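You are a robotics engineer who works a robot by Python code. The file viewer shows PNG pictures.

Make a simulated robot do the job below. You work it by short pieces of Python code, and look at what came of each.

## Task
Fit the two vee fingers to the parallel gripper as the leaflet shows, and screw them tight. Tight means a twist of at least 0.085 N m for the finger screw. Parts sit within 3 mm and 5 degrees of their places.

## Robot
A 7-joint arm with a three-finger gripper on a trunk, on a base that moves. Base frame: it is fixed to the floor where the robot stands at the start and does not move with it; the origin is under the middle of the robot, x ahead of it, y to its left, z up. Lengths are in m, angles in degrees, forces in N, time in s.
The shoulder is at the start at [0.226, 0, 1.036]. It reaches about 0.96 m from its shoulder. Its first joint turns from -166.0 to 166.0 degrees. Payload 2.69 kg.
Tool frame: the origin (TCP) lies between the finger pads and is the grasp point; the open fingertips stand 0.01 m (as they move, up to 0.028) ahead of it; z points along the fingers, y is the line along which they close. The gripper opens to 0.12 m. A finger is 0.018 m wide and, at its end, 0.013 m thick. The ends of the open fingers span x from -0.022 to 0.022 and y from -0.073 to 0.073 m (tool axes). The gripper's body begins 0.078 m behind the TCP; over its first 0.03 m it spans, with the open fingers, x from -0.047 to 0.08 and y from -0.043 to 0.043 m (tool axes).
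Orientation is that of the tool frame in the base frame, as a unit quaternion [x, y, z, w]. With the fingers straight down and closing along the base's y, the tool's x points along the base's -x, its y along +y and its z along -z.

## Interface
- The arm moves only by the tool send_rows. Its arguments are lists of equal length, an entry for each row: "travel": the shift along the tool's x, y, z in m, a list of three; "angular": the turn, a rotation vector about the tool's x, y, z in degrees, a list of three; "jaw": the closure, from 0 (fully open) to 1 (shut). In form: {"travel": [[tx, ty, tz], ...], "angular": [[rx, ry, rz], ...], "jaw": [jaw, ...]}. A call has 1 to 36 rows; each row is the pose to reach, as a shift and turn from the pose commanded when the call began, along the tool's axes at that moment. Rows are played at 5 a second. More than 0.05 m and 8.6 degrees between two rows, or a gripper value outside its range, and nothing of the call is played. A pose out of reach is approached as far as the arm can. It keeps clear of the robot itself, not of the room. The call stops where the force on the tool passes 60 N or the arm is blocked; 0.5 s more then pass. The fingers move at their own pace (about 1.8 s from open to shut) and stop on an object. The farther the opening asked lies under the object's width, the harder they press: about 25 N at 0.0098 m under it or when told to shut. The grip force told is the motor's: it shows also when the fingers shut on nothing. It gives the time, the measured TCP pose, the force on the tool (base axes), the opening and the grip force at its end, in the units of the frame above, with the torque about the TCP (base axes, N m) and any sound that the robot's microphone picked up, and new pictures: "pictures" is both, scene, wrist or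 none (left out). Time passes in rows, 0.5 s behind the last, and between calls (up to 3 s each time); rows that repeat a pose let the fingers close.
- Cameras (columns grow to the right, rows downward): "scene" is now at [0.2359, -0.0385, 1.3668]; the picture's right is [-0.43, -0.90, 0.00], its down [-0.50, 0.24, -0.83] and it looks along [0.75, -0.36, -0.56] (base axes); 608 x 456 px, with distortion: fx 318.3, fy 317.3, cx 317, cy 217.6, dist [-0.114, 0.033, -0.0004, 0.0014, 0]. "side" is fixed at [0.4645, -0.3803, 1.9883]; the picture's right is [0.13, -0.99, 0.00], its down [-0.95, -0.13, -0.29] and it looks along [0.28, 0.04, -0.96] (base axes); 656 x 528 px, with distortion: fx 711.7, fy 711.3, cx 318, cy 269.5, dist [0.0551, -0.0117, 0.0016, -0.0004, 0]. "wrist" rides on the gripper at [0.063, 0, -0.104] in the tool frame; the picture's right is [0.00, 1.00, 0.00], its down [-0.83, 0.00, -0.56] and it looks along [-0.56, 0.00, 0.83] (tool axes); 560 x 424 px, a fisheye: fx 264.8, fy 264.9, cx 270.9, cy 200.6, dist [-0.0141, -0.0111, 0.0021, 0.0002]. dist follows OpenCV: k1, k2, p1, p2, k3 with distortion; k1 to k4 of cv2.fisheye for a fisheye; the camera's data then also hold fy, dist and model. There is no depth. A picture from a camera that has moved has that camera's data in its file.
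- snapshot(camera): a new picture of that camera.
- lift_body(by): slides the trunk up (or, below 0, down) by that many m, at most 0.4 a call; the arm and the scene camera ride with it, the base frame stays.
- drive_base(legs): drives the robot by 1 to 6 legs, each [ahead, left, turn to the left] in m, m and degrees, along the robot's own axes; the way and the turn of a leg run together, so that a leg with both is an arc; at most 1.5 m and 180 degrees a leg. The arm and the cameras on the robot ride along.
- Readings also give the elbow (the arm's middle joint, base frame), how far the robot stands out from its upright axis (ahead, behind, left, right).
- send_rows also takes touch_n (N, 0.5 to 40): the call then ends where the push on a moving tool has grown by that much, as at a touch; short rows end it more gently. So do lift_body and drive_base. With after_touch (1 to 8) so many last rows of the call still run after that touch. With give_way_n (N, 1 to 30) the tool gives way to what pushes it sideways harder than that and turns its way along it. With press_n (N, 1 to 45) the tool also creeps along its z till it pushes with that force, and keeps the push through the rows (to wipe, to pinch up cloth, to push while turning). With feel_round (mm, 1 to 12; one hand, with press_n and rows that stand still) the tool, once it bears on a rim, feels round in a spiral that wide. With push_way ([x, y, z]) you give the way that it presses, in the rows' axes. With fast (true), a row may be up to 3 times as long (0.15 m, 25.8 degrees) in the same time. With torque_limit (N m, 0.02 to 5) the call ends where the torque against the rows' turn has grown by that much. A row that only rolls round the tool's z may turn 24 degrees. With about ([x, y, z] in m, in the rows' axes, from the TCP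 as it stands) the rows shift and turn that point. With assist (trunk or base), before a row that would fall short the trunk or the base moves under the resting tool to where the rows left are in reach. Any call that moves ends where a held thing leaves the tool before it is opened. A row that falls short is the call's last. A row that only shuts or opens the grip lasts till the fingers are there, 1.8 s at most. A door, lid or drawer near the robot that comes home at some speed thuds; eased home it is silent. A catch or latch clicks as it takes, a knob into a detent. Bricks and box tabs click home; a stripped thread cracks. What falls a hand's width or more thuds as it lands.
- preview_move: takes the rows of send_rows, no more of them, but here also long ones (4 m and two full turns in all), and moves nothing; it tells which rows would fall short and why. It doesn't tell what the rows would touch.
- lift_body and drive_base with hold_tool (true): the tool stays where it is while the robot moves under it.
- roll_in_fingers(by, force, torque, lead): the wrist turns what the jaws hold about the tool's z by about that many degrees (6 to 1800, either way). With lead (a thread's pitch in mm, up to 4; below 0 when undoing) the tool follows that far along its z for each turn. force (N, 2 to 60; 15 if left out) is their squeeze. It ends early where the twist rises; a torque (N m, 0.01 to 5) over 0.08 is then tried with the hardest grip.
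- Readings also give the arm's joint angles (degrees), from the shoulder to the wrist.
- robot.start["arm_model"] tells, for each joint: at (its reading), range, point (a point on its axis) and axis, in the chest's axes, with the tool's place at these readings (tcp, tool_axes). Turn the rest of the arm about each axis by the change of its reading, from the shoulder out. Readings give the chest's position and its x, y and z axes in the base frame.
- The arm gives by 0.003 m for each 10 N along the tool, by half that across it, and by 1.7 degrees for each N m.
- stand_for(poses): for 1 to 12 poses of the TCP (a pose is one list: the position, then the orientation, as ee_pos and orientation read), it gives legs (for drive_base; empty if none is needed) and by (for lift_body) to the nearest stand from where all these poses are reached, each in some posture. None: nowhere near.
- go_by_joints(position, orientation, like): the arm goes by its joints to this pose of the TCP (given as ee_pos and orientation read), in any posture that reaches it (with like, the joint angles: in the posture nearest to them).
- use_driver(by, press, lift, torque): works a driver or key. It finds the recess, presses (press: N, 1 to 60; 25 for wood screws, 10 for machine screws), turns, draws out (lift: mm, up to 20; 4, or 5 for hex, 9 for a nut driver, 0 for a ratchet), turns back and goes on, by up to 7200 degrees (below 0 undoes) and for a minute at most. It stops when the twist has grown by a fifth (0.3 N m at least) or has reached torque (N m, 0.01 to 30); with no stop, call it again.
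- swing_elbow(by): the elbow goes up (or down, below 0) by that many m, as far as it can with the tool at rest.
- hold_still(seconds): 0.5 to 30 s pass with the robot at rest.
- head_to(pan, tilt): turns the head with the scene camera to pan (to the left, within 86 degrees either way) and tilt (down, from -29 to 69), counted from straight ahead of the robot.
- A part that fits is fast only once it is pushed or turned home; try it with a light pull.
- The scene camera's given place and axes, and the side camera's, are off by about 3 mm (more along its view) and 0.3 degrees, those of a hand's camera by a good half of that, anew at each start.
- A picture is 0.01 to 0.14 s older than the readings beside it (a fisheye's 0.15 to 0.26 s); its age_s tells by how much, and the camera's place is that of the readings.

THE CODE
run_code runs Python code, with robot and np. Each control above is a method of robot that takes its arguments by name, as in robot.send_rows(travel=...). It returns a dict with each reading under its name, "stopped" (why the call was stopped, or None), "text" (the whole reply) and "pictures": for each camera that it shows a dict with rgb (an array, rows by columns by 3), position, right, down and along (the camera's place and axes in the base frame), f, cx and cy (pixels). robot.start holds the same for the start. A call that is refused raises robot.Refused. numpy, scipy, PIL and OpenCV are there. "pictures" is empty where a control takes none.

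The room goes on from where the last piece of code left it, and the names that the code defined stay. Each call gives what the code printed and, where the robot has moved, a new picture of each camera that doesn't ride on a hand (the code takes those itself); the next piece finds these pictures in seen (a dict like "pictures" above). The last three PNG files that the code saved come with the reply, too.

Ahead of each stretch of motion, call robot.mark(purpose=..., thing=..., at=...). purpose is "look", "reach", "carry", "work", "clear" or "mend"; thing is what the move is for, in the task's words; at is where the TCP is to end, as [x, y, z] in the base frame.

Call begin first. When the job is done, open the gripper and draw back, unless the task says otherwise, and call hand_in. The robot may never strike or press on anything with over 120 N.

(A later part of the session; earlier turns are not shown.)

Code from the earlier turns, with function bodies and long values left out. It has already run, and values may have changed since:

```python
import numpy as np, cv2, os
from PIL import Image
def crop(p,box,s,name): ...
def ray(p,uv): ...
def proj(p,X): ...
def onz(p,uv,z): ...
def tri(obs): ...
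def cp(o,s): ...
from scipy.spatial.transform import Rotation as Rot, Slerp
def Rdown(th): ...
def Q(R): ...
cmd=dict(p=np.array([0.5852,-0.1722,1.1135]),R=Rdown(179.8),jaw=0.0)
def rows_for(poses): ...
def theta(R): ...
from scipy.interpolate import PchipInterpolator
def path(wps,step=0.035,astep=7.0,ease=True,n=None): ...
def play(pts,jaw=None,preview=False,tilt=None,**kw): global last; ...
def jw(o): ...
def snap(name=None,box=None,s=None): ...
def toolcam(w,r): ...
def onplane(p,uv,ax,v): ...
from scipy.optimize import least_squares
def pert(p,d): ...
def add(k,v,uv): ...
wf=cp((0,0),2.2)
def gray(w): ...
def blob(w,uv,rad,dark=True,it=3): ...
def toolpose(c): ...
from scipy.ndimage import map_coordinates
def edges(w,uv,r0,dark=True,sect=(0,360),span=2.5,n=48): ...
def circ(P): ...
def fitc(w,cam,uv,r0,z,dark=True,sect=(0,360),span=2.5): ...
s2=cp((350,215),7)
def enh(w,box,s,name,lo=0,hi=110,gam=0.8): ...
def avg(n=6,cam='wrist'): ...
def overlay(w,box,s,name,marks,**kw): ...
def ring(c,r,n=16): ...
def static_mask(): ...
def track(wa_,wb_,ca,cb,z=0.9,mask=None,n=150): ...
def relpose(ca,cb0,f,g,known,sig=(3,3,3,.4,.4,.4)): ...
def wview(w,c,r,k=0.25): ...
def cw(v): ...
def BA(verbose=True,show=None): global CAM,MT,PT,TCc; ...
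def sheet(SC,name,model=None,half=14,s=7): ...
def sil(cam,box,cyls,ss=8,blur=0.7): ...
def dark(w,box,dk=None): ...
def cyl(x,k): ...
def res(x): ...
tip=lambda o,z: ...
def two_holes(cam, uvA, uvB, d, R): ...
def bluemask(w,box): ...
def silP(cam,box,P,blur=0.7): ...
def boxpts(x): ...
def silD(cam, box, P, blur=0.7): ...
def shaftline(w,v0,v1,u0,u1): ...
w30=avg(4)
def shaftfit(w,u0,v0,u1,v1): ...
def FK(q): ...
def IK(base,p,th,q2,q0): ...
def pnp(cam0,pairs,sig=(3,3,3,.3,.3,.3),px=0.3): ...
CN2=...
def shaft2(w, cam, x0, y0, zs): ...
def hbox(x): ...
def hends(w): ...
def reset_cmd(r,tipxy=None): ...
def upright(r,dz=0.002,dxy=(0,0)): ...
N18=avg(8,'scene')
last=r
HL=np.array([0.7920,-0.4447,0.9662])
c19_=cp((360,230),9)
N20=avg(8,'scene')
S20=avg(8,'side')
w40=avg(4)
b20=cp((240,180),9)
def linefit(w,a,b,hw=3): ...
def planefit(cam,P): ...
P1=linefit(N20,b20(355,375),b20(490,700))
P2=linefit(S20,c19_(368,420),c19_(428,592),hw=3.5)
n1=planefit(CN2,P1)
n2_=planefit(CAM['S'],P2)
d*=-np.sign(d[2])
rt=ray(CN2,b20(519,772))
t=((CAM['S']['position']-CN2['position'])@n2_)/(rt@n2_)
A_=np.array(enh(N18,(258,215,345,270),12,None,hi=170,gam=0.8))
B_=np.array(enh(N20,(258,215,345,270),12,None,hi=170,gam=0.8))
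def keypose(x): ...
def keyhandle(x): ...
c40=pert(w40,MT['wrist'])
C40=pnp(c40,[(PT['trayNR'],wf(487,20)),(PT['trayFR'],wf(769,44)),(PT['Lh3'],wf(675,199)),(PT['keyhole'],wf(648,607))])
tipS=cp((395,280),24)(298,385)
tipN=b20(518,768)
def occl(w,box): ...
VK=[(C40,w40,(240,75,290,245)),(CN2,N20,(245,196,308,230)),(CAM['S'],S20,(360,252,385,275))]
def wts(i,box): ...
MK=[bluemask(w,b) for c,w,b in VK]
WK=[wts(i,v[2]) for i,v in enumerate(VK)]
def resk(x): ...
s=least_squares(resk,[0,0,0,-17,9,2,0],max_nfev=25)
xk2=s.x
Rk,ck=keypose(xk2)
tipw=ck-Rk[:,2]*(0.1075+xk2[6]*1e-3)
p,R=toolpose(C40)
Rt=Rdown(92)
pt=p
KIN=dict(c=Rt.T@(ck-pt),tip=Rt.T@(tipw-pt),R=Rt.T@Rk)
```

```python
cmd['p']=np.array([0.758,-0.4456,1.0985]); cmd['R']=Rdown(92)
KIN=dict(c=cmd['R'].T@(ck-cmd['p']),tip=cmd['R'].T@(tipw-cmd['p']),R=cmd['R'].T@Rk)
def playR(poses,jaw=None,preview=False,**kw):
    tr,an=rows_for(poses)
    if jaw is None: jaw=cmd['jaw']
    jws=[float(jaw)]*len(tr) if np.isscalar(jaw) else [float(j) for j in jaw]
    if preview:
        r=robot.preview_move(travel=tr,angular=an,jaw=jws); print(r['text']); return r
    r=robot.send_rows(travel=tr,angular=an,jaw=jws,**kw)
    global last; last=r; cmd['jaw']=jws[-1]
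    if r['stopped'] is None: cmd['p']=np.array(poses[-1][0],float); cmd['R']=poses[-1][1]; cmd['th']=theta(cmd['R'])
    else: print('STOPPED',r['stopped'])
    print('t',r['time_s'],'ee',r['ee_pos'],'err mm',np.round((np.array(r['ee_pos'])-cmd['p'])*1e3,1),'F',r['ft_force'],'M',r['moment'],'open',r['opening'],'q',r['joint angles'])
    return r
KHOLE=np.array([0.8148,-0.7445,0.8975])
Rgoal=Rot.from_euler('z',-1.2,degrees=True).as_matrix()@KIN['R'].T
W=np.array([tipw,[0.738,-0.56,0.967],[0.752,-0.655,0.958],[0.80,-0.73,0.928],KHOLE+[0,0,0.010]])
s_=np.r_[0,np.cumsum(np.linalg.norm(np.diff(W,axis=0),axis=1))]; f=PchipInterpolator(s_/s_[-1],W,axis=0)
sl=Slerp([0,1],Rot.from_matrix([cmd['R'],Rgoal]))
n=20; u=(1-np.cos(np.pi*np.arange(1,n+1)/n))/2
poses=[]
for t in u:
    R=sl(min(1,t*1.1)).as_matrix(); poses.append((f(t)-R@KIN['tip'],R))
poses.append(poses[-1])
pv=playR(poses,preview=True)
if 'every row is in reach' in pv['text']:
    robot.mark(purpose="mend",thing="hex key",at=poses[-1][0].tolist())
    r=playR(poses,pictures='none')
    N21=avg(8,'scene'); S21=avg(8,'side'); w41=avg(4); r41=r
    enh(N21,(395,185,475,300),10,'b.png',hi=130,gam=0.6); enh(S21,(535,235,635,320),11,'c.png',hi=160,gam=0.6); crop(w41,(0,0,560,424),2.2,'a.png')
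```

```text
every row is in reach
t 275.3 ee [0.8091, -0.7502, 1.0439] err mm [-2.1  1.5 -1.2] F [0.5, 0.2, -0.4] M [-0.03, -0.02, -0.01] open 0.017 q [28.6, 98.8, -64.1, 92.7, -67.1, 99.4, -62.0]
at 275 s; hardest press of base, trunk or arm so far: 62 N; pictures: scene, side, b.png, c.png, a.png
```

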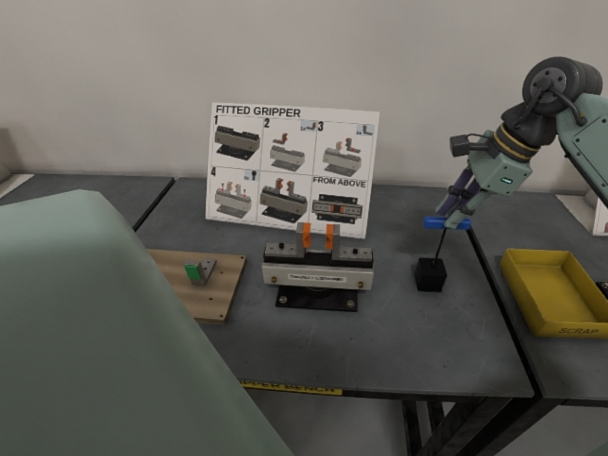

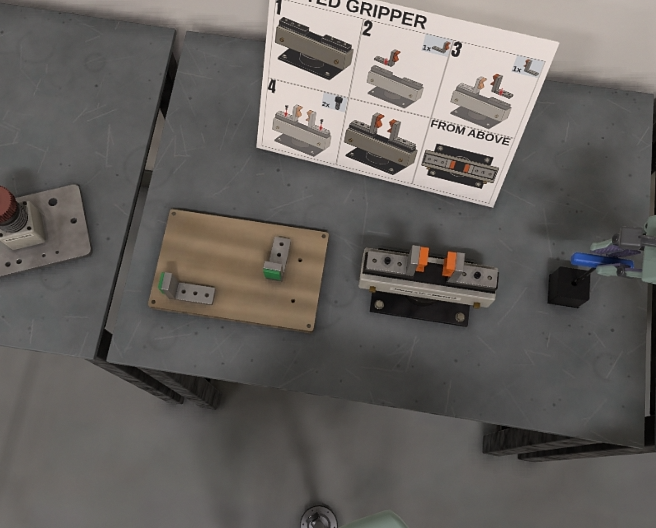

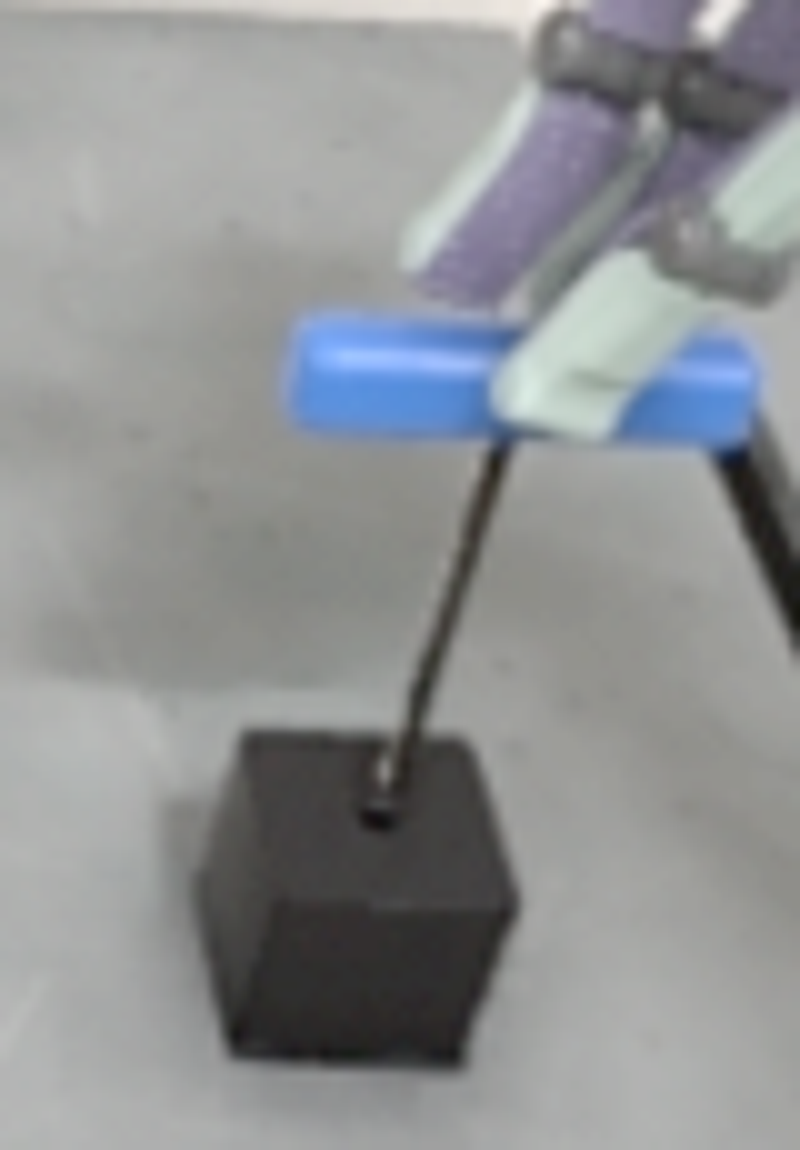

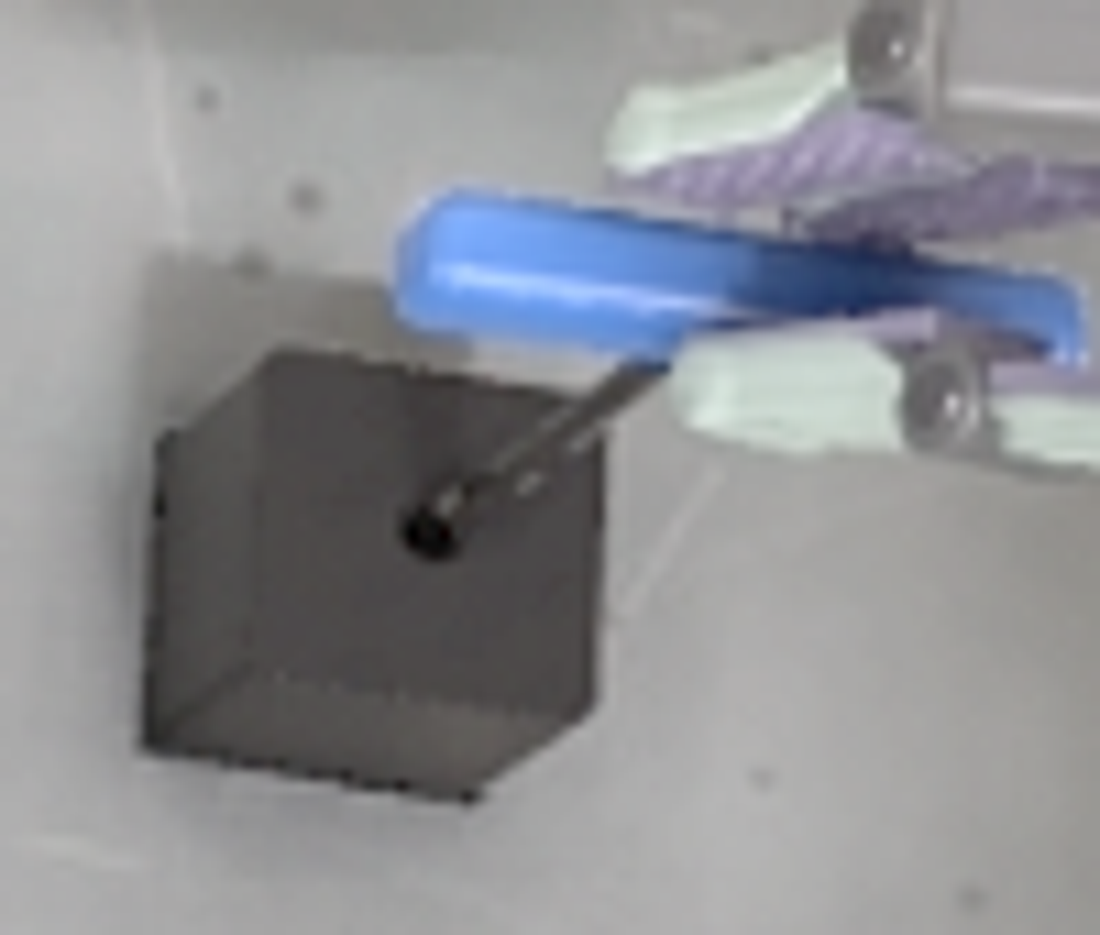

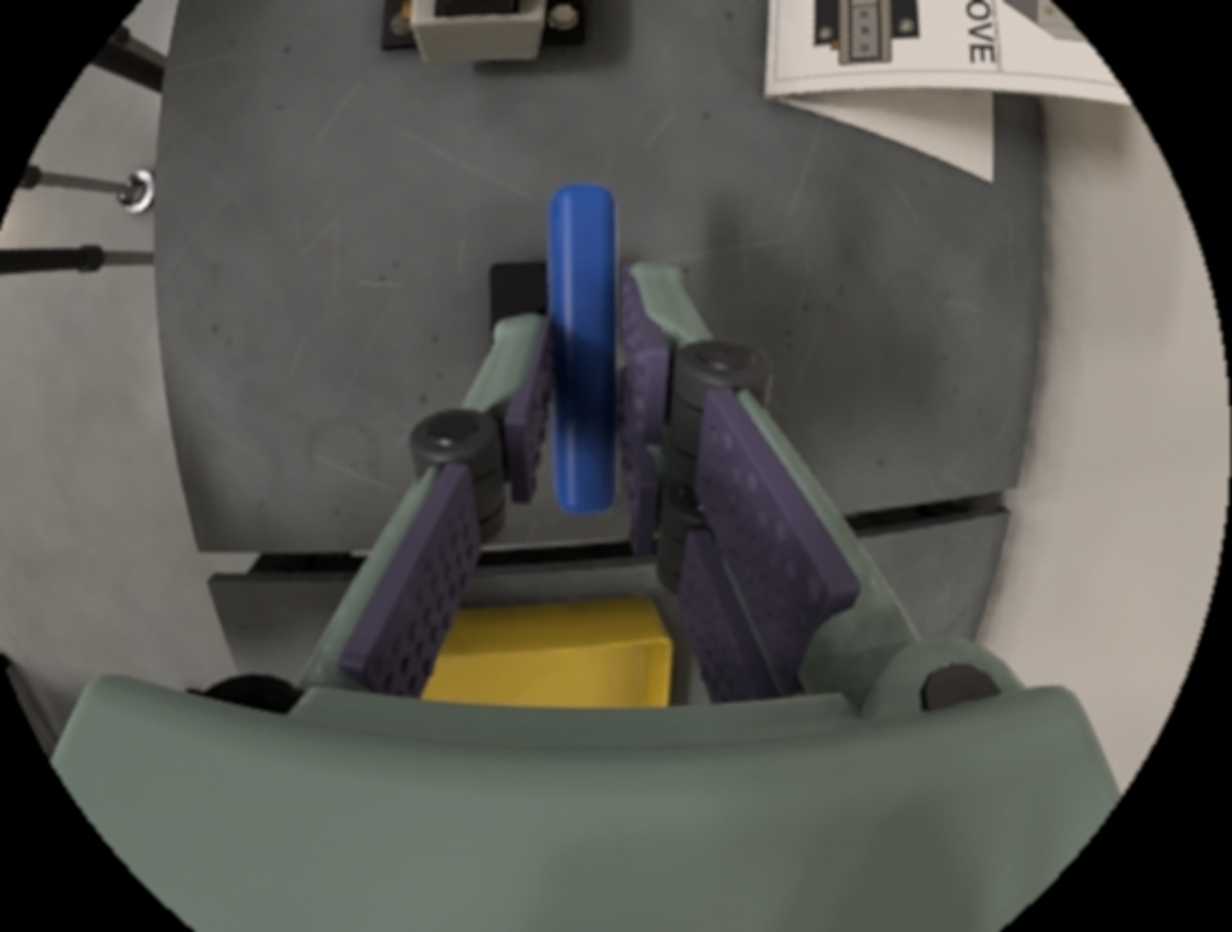

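```python
b21=cp((395,185),10); c21_=cp((535,235),11)
hN=b21(378,812); hS=c21_(432,535); print('hole',tri([(CN2,hN),(CAM['S'],hS)]))
hole=tri([(CN2,hN),(CAM['S'],hS)])[0]
P1=linefit(N21,b21(498,455),b21(413,715)); n1=planefit(CN2,P1)
print('tip',tri([(CN2,b21(392,782)),(CAM['S'],c21_(450,512))]))
# shaft plane in the scene camera: offset from the hole's vertical
for z in (0.90,0.95,1.0): print(z,'scene plane offset mm',round(((np.array([hole[0],hole[1],z])-CN2['position'])@n1)*1e3,2),n1)
# handle fit
def keypose(x):
    R=Rot.from_euler('xyz',x[3:6],degrees=True).as_matrix(); return R,np.array([0.8148,-0.7445,1.014])+x[:3]*1e-3
VK=[(CN2,N21,(418,210,476,234)),(CAM['S'],S21,(566,248,640,272))]
MK=[bluemask(w,b) for c,w,b in VK]
WK=[]
for i,(c,w,b) in enumerate(VK):
    yy,xx=np.mgrid[b[1]:b[3],b[0]:b[2]]; m=np.ones(xx.shape)
    if i==0: m[(xx>442)&(xx<466)]=0; m[(xx>=466)&(yy<220)]=0
    else: m[(xx>594)&(yy>259)]=0; m[xx>604]=0
    WK.append(m)
def resk(x):
    R,c=keypose(x); P=keyhandle(x); out=[((silP(cam,b,P)-m)*wt).ravel()*0.6 for (cam,w,b),m,wt in zip(VK,MK,WK)]
    tipp=c-R[:,2]*0.1065
    out.append((proj(CN2,tipp)-b21(392,782))/[0.5,0.9]); out.append((proj(CAM['S'],tipp)-c21_(450,512))/0.7)
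    n=np.cross(c-CN2['position'],tipp-CN2['position']); n/=np.linalg.norm(n); out.append((ray(CN2,P1)@n)*318/0.25/np.sqrt(len(P1)/6))
    out.append(x[3:6]/[1.5,1.5,3])
    return np.concatenate(out)
s=least_squares(resk,[0,0,0,0,0,-1],max_nfev=25); Rk3,ck3=keypose(s.x); tip3=ck3-Rk3[:,2]*0.1065; print(s.x,s.cost,'centre',ck3,'tip',tip3,'tip-hole',tip3-hole)
```

```text
hole (array([ 0.813 , -0.7438,  0.9011]), [array([-0.1,  0. ]), array([0.2, 0. ])])
pts 40 sd px 0.08
tip (array([ 0.8143, -0.7445,  0.9085]), [array([-0.5,  0. ]), array([0.7, 0.1])])
0.9 scene plane offset mm 1.28 [ 0.4246  0.9054 -0.0046]
0.95 scene plane offset mm 1.05 [ 0.4246  0.9054 -0.0046]
1.0 scene plane offset mm 0.82 [ 0.4246  0.9054 -0.0046]
[-0.9857 -0.6005 -1.5458 -0.3844 -0.5538 -2.0931] 5.0391781393330515 centre [ 0.8138 -0.7451  1.0125] tip [ 0.8148 -0.7459  0.906 ] tip-hole [ 0.0018 -0.002   0.0048]
at 275 s; hardest press of base, trunk or arm so far: 62 N; pictures: none, as the robot has not moved
```

```python
def diffim(a,b,box,s,k=6):
    d=gray(a)-gray(b)*np.median(gray(a)[box[1]:box[3],box[0]:box[2]]/np.maximum(gray(b)[box[1]:box[3],box[0]:box[2]],1)); d=np.clip(128+k*d,0,255).astype(np.uint8)
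    return dict(rgb=np.dstack([d]*3))
DS=diffim(S21,S20,(565,270,600,295),20); DN=diffim(N21,N20,(422,250,446,274),20)
hs=fitc(S20,CAM['S'],hS,2.6,0.8975,span=1.5); print('hole side',hs)
hn=blob(N20,hN,3.3)[0]; print('hole scene',onz(CN2,hn,0.8975))
vert=lambda c:[c+[0,0,z] for z in np.arange(0,0.06,0.009)]
overlay(DS,(562,262,600,292),26,'a.png',[(proj(CAM['S'],vert(hs[1])),'red'),(proj(CAM['S'],ring(hs[1],hs[2]/2)),'yellow')],hi=255,gam=1)
overlay(DN,(420,240,450,274),26,'b.png',[(proj(CN2,vert(onz(CN2,hn,0.8975))),'red')],hi=255,gam=1)
```

```text
hole side (array([574.8015, 283.6505]), array([ 0.8136, -0.7463,  0.8975]), np.float64(0.0067009672939953215), np.float64(0.0008760560486647231))
hole scene [ 0.8158 -0.7455  0.8975]
at 275 s; hardest press of base, trunk or arm so far: 62 N; pictures: a.png, b.png
```

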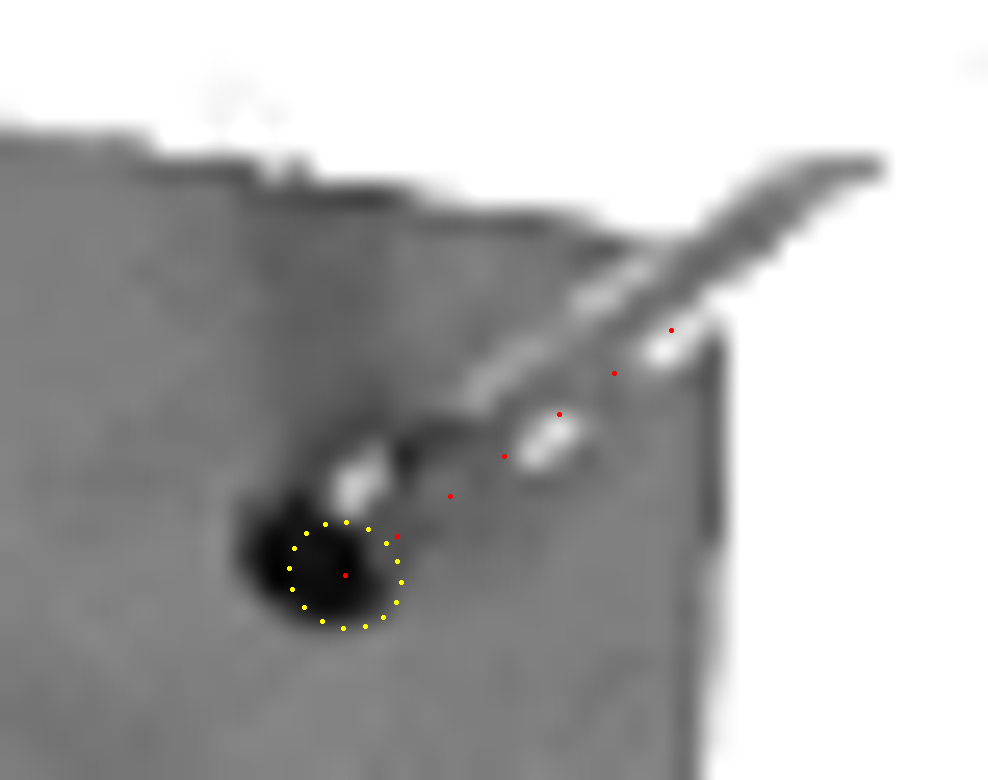

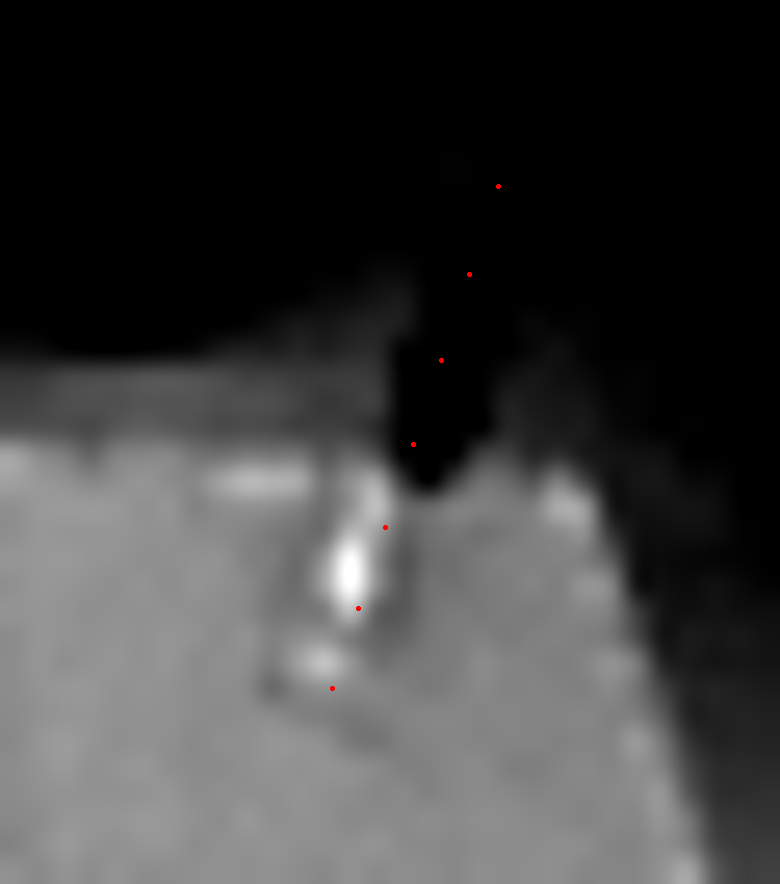

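```python
p0=cmd['p'].copy(); R0=cmd['R'].copy(); d=np.array([-0.0008,0.0013,0])
zs=[0.002,0.005,0.008,0.0105,0.013,0.017,0.022,0.027,0.032,0.037,0.042,0.046,0.049,0.051,0.053,0.055,0.057]
robot.mark(purpose="mend",thing="hex key",at=(p0+d+[0,0,-0.053]).tolist())
r=playR([(p0+d+[0,0,-z],R0) for z in zs],touch_n=2,pictures='none'); print(p0+d)
N22=avg(6,'scene'); S22=avg(6,'side'); w42=avg(3)
enh(N22,(395,195,475,300),10,'b.png',hi=130,gam=0.6); enh(S22,(535,235,635,320),11,'c.png',hi=160,gam=0.6); print(hends(w42),hends(w41))
```

```text
STOPPED stopped in row 16: the force on the tool changed by as much as was asked; the commanded pose now lies on the row's line, as far along as the tool got
t 278.9 ee [0.809, -0.7494, 0.9942] err mm [ -2.2   2.3 -50.9] F [0.4, -0.6, 0.3] M [-0.01, 0.01, 0.0] open 0.017 q [30.4, 94.4, -67.4, 97.3, -70.3, 95.8, -62.0]
[ 0.8104 -0.7504  1.0451]
[np.float64(82.97), np.float64(247.77)] [np.float64(82.97), np.float64(244.36)]
at 279 s; hardest press of base, trunk or arm so far: 62 N; pictures: scene, side, b.png, c.png
```

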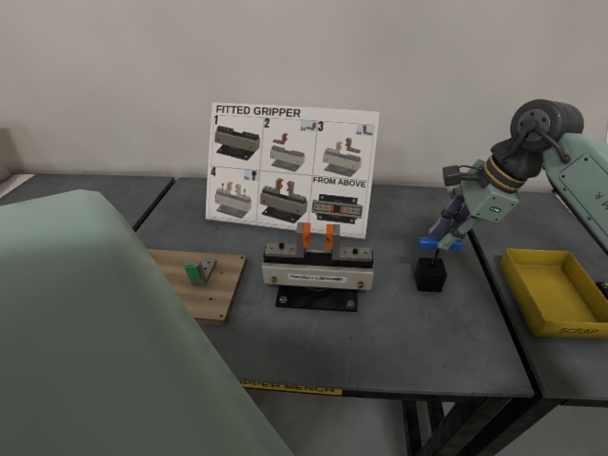

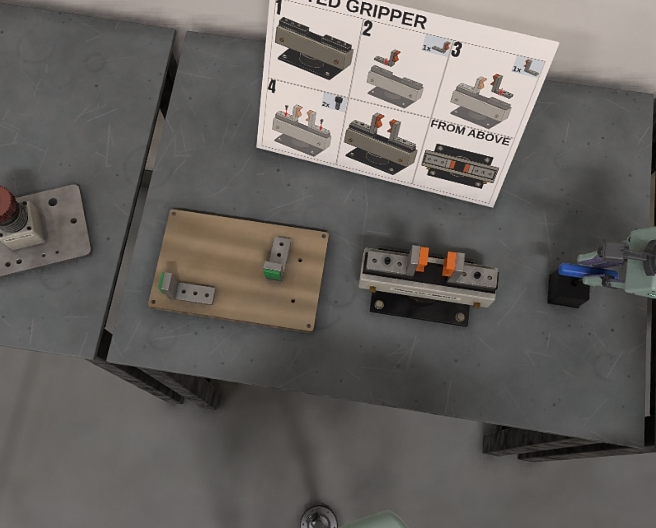

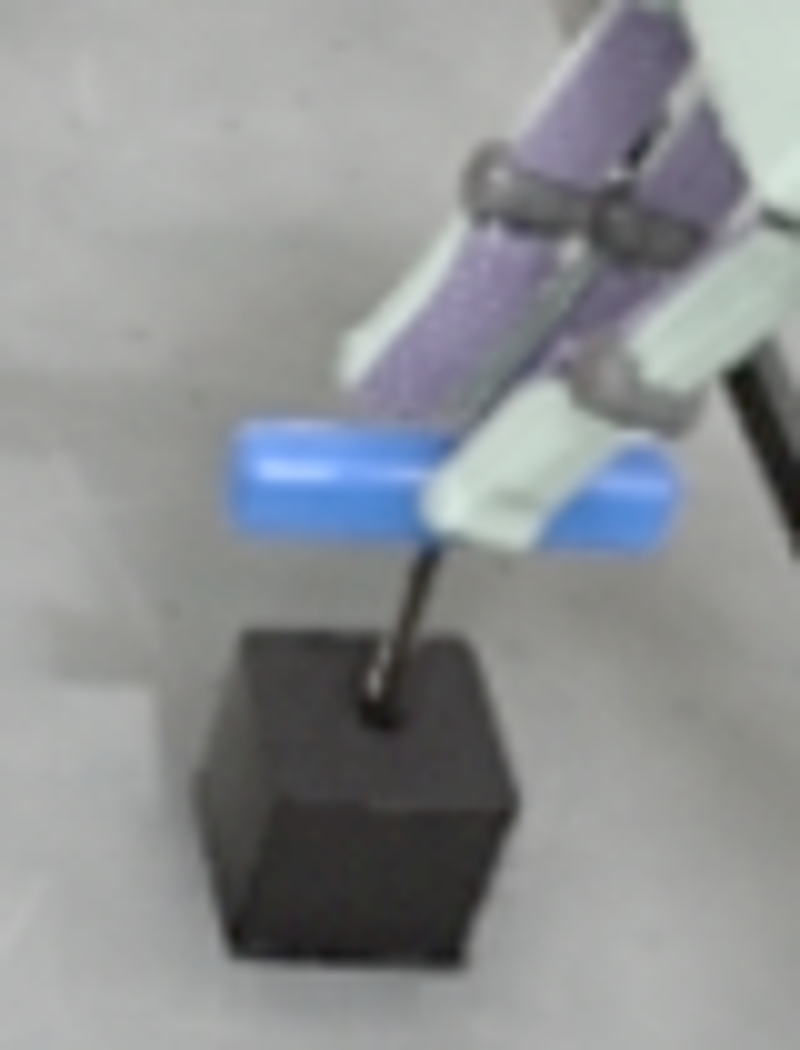

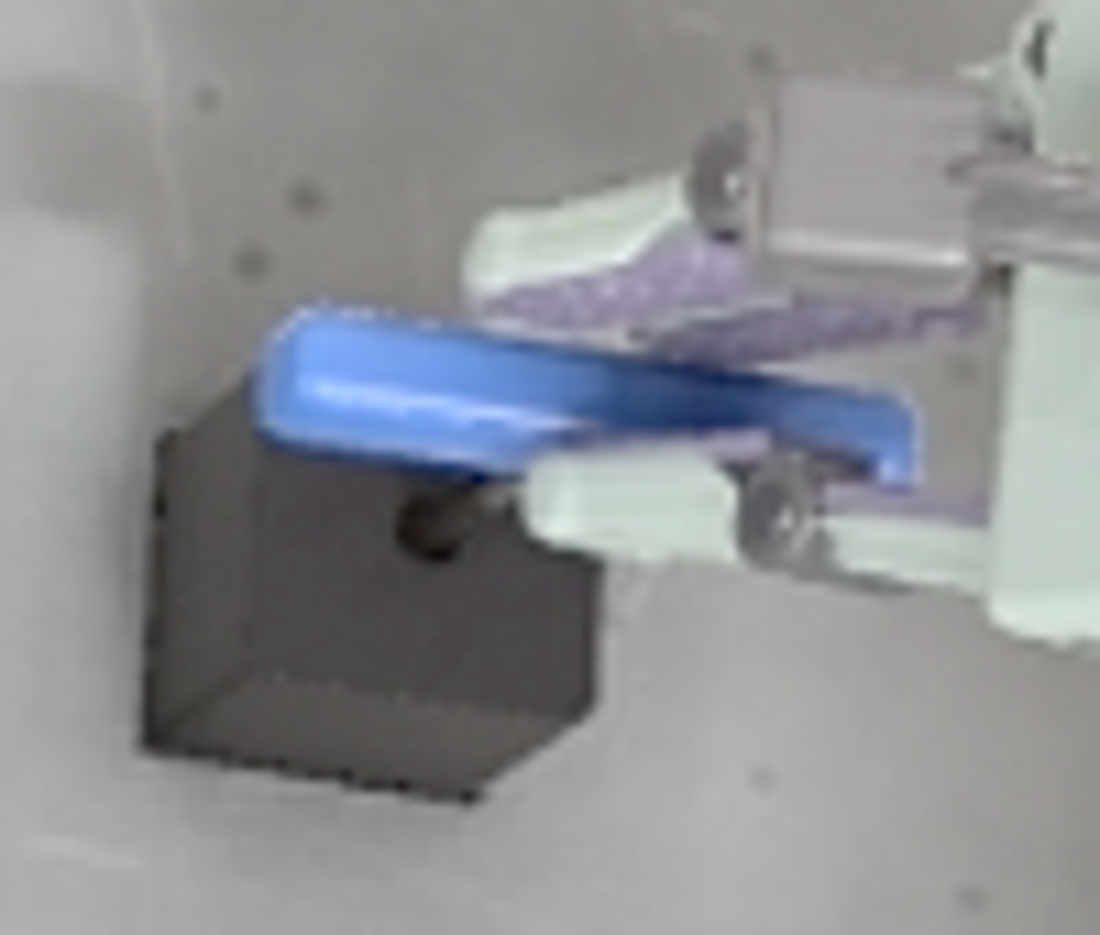

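```python
cmd['p']=np.array([0.8101,-0.7502,0.9938]); p0=cmd['p'].copy(); R0=cmd['R'].copy()
tg=np.array([0.8144,-0.7437,0.969]); sl=Slerp([0,1],Rot.from_matrix([R0,Rdown(88.5)]))
robot.mark(purpose="mend",thing="hex key",at=tg.tolist())
poses=[(p0,R0)]+[(p0+(tg-p0)*b,sl(a).as_matrix()) for a,b in [(0.2,0.08),(0.5,0.3),(0.8,0.62),(0.96,0.88),(1,1),(1,1)]]
r=playR(poses,jw(0.040),pictures='none')
w43=avg(4); r43=r; c43=dict(cmd); N23=avg(6,'scene'); S23=avg(6,'side')
crop(w43,(0,0,560,424),2.2,'a.png'); enh(N23,(395,195,475,300),10,'b.png',hi=130,gam=0.6)
```

```text
t 280.9 ee [0.8139, -0.7423, 0.9701] err mm [-0.5  1.4  1.1] F [1.0, -0.1, -0.3] M [0.03, 0.05, 0.04] open 0.0396 q [23.2, 104.5, -78.4, 96.4, -74.1, 99.6, -57.7]
at 281 s; hardest press of base, trunk or arm so far: 62 N; pictures: scene, side, a.png, b.png
```

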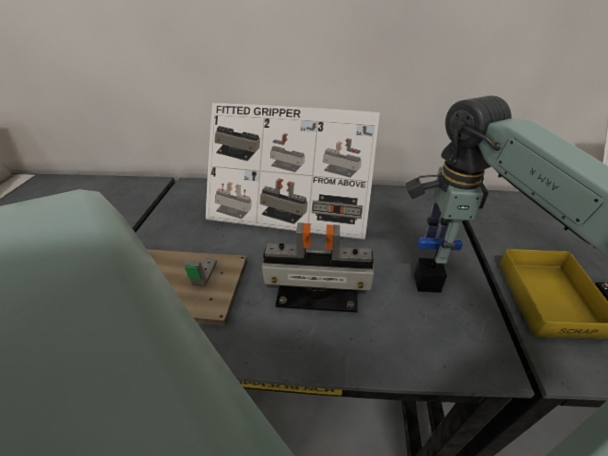

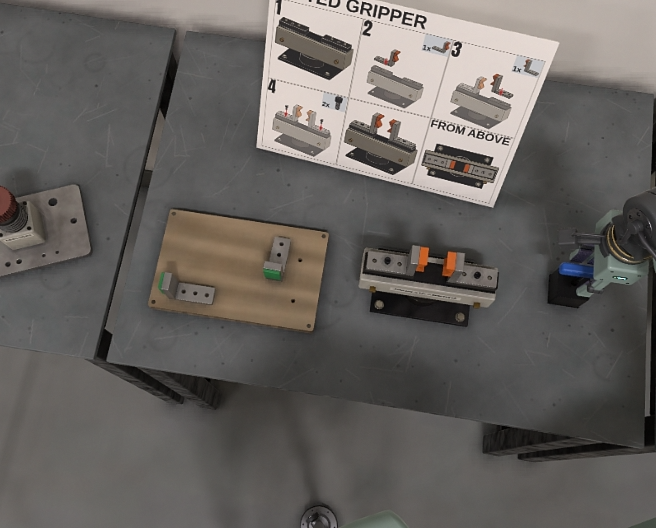

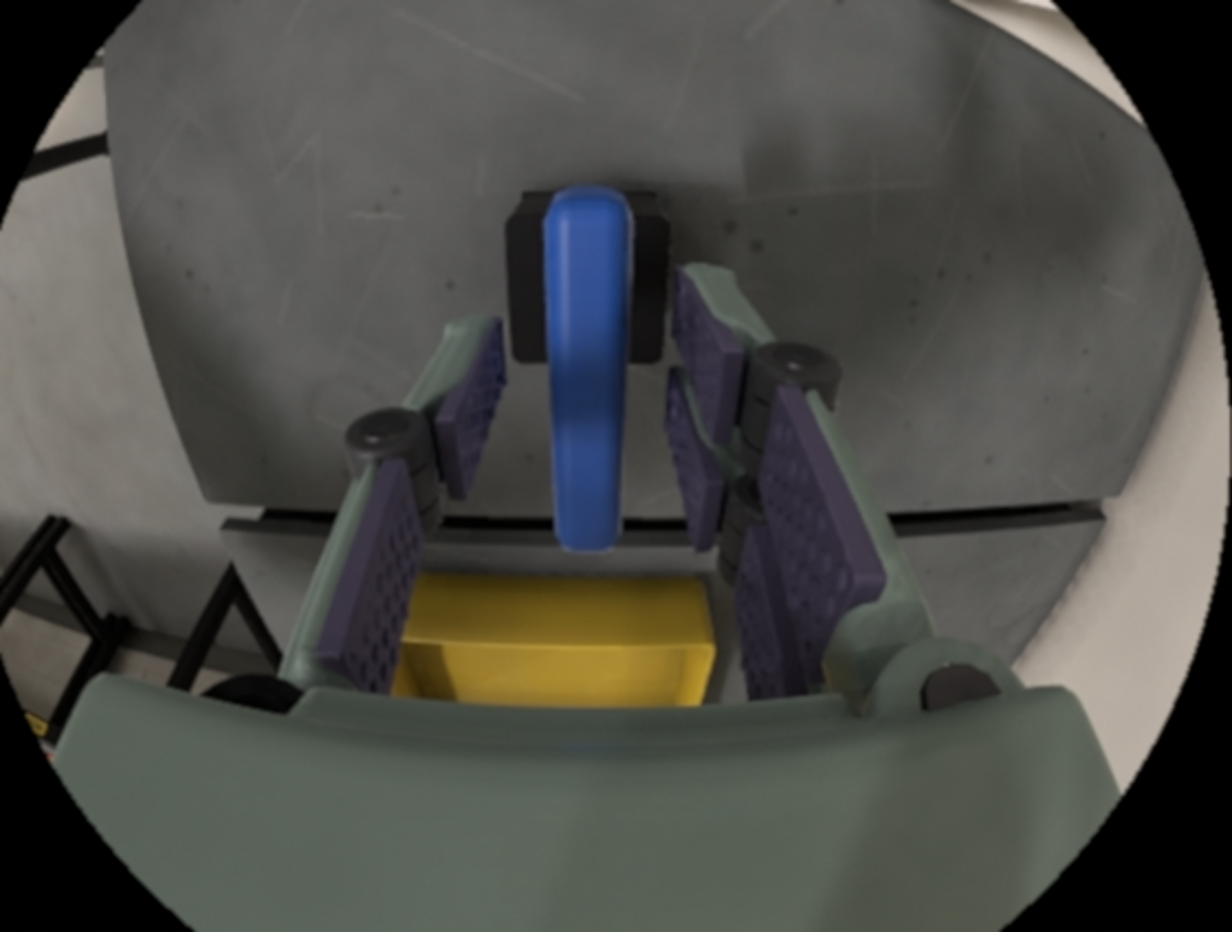

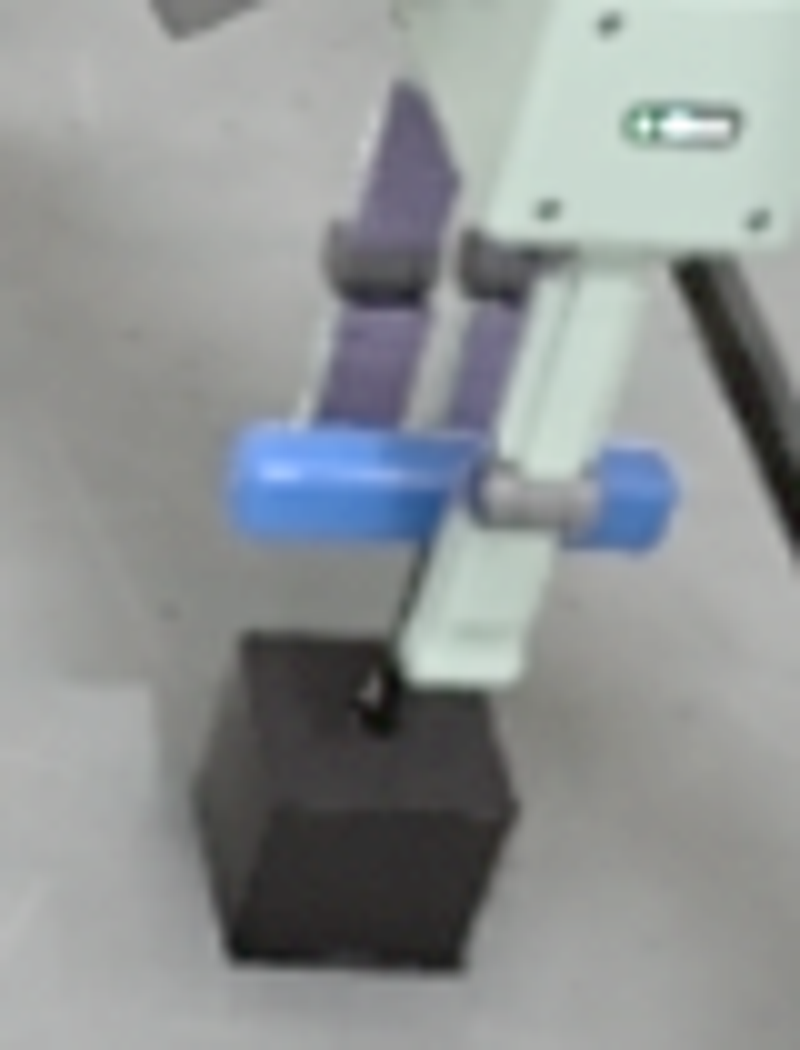

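```python
print(hends(w43),hends(w30))
thK=88.5; cmd['th']=88.5
tg=cmd['p']+[0.0004,-0.0007,0]
robot.mark(purpose="mend",thing="hex key",at=tg.tolist())
r=play([(tg,thK)]*3,[jw(0.028),jw(0.02),1.0],pictures='none')
w44=avg(3); print(hends(w44)); KEY1=cmd['p'].copy()
if 0.0152<r['opening']<0.0167:
    KL=0.1158; K=np.array([0,0,KL]); p0=cmd['p'].copy()
    up=[(p0+[0,0,d],thK) for d in [0.005,0.016,0.033,0.055]]
    sv=dict(cmd); cmd['p']=up[-1][0]
    tg=HL+K+[0,0,0.015]
    rest=path([(p0+[-0.006,0.010,0.085],thK),(np.array([0.765,-0.665,0.972])+K,thK),(np.array([0.745,-0.56,0.985])+K,thK),(np.array([0.749,-0.47,0.987])+K,thK),(np.array([0.768,-0.446,0.985])+K,thK),(tg,thK)],step=0.028,ease=False)
    cmd.update(sv)
    rest=rest[:-1]+[((rest[-2][0]*0.45+tg*0.55),thK),((rest[-2][0]*0.12+tg*0.88),thK),(tg,thK),(tg,thK)]
    print(np.array([p-K for p,t in up+rest]))
    pv=play(up+rest,preview=True)
    if 'every row is in reach' in pv['text']:
        robot.mark(purpose="carry",thing="hex key",at=tg.tolist())
        r=play(up+rest,pictures='none'); print(r['text'])
        N24=avg(8,'scene'); S24=avg(8,'side'); w45=avg(3); print(hends(w45))
        enh(N24,(245,175,345,265),12,'b.png',hi=170,gam=0.8); enh(S24,(360,230,440,290),14,'c.png',hi=200,gam=0.8)
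```

```text
[np.float64(84.23), np.float64(250.18)] [np.float64(82.08), np.float64(246.8)]
t 282.5 ee [0.8146, -0.7447, 0.9699] err mm [-0.2 -0.3  0.9] rot err [0.08 0.08 0.04] F [-0.4, -0.5, 0.4] M [0.0, 0.05, -0.01] open 0.0157 grip 25.2 q [23.2, 104.4, -78.4, 96.1, -74.2, 99.6, -57.9]
[np.float64(83.11), np.float64(250.35)]
[[ 0.8148 -0.7444  0.8582]
 [ 0.8148 -0.7444  0.8692]
 [ 0.8148 -0.7444  0.8862]
 [ 0.8148 -0.7444  0.9082]
 [ 0.8104 -0.737   0.9337]
 [ 0.7988 -0.7205  0.9509]
 [ 0.7841 -0.7004  0.9613]
 [ 0.7706 -0.6783  0.9687]
 [ 0.7615 -0.6536  0.9743]
 [ 0.7545 -0.628   0.9786]
 [ 0.7489 -0.6018  0.9819]
 [ 0.7456 -0.5751  0.9842]
 [ 0.7451 -0.5482  0.9854]
 [ 0.7456 -0.5212  0.9862]
 [ 0.7469 -0.4943  0.9868]
 [ 0.7495 -0.4675  0.987 ]
 [ 0.7655 -0.4467  0.9853]
 [ 0.7801 -0.4456  0.983 ]
 [ 0.7888 -0.4449  0.9817]
 [ 0.792  -0.4447  0.9812]
 [ 0.792  -0.4447  0.9812]]
every row is in reach
t 287.0 ee [0.7897, -0.4449, 1.0967] err mm [-2.3 -0.2 -0.3] rot err [0.08 0.08 0.04] F [-0.4, -0.1, 0.1] M [0.01, 0.0, 0.01] open 0.0157 grip 24.6 q [-10.2, 119.2, -73.3, 89.1, -60.0, 105.0, -25.9]
time_s: 287.0
ee_pos: [0.7897, -0.4449, 1.0967]
orientation: [0.716, 0.698, 0.0, -0.001]
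ft_force: [-0.4, -0.1, 0.1]
moment: [0.01, 0.0, 0.01]
opening: 0.0157
grip_force: 24.6
joint angles: [-10.2, 119.2, -73.3, 89.1, -60.0, 105.0, -25.9]
elbow: [0.604, -0.7345, 1.2205]
joints allow a turn about the tool's z of: [200.0, -150.0]
trunk travel left (down, up): [-0.614, -0.001]
robot x, y, heading: [0.1724, -0.4281, -44.8]
stands out: [0.597, 0.306, 0.495, 0.306]
chest position: [0.2614, -0.5155, 1.0372]
chest axes: [[0.7071, -0.7071, 0.0], [0.7071, 0.7071, 0.0], [0.0, 0.0, 1.0]]
head pan, tilt: [48.0, 38.0]
hardest press of base, trunk or arm so far: 62 N
stops so far: 1
[np.float64(83.67), np.float64(251.16)]
at 287 s; hardest press of base, trunk or arm so far: 62 N; pictures: scene, side, b.png, c.png
```

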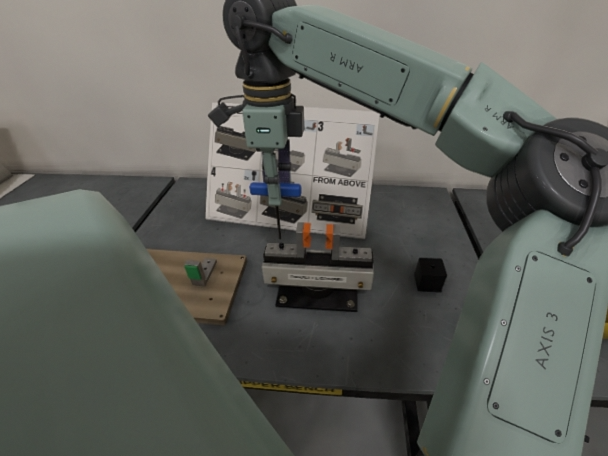

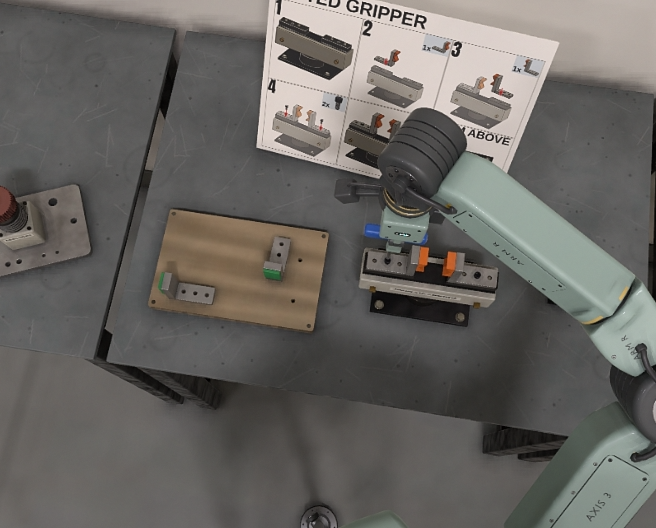

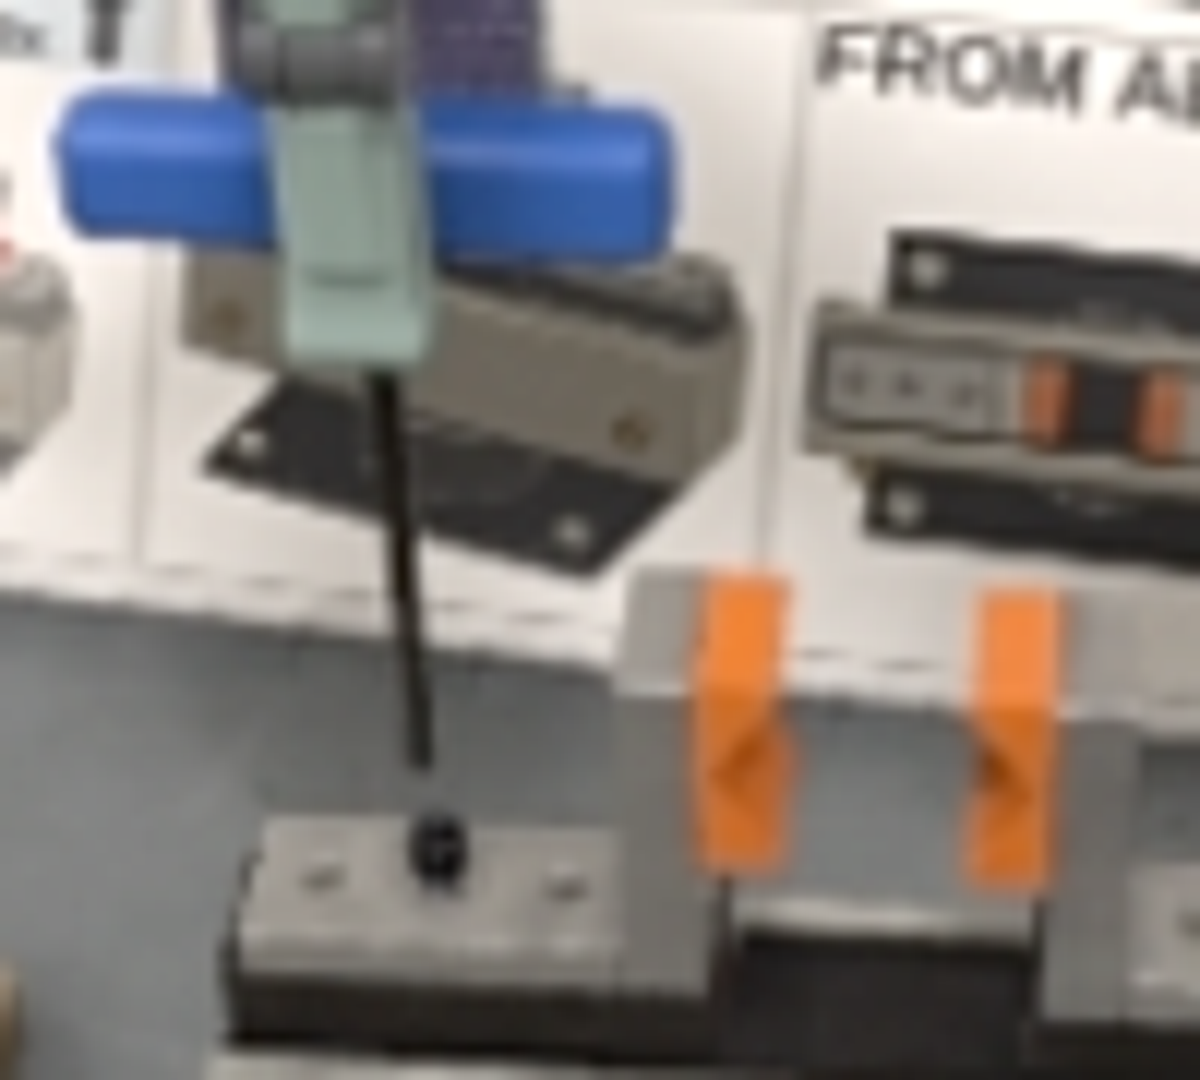

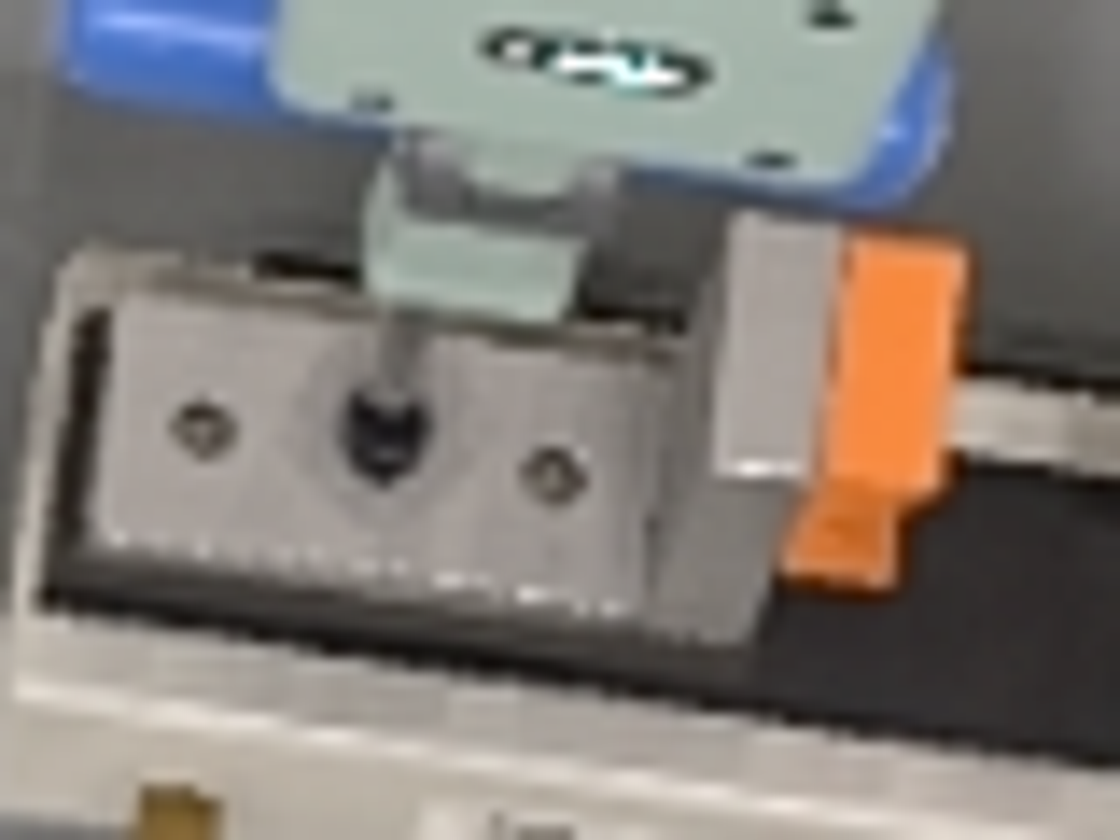

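```python
b24=cp((245,175),12); c24=cp((360,230),14)
tp,e1=tri([(CN2,b24(423,766)),(CAM['S'],c24(390,388))]); hdp,e2=tri([(CN2,b24(436,838)),(CAM['S'],c24(385,432))]); print('tip',tp,e1,'head',hdp,e2)
print('Lh3',tri([(CN2,b24(321,876)),(CAM['S'],c24(203,430))]),'Lh1',tri([(CN2,b24(566,887)),(CAM['S'],c24(553,475))]))
print('orange',onz(CAM['S'],c24(968,241),1.0115),onz(CAM['S'],s2(554,230),1.0115))
shaft2(N24,CN2,tp[0],-0.4445,(0.985,1.045))
d=hdp+[0,0,0.006]-tp; print(d)
if np.abs(d[:2]).max()<0.003:
    p0=cmd['p'].copy(); tg=p0+d*[0.7,0.7,1]
    robot.mark(purpose="carry",thing="hex key",at=tg.tolist())
    r=play([(p0+(tg-p0)*a,thK) for a in [0.4,0.85,1]],pictures='none')
    N25=avg(8,'scene'); S25=avg(8,'side')
    enh(N25,(262,205,302,265),15,'b.png',hi=170,gam=0.8); enh(S25,(365,240,410,280),18,'c.png',hi=200,gam=0.8)
    shaft2(N25,CN2,hdp[0],-0.4445,(0.976,1.04))
```

```text
tip [ 0.7906 -0.4439  0.9828] [array([-0.1,  0. ]), array([ 0.1, -0. ])] head [ 0.7904 -0.4448  0.9681] [array([-0.1,  0. ]), array([ 0.1, -0. ])]
Lh3 (array([ 0.7912, -0.4259,  0.9583]), [array([-0.1,  0. ]), array([ 0.1, -0. ])]) Lh1 (array([ 0.7913, -0.4641,  0.9577]), [array([-0.2,  0.1]), array([ 0.3, -0.1])])
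orange [ 0.8049 -0.4993  1.0115] [ 0.8039 -0.4994  1.0115]
n 19 z 0.986 1.043 y at 0.97 -0.4443 lean deg (dy/dz) 0.57
[-0.0002 -0.0009 -0.0086]
t 287.9 ee [0.7908, -0.4455, 1.0899] err mm [-1.  -0.1  1.5] rot err [0.08 0.08 0.04] F [-0.6, 0.5, 0.2] M [-0.03, 0.05, 0.01] open 0.0157 grip 24.8 q [-9.8, 118.6, -73.6, 90.1, -60.4, 104.3, -25.6]
n 17 z 0.977 1.032 y at 0.97 -0.4448 lean deg (dy/dz) 0.78
at 288 s; hardest press of base, trunk or arm so far: 62 N; pictures: scene, side, b.png, c.png
```

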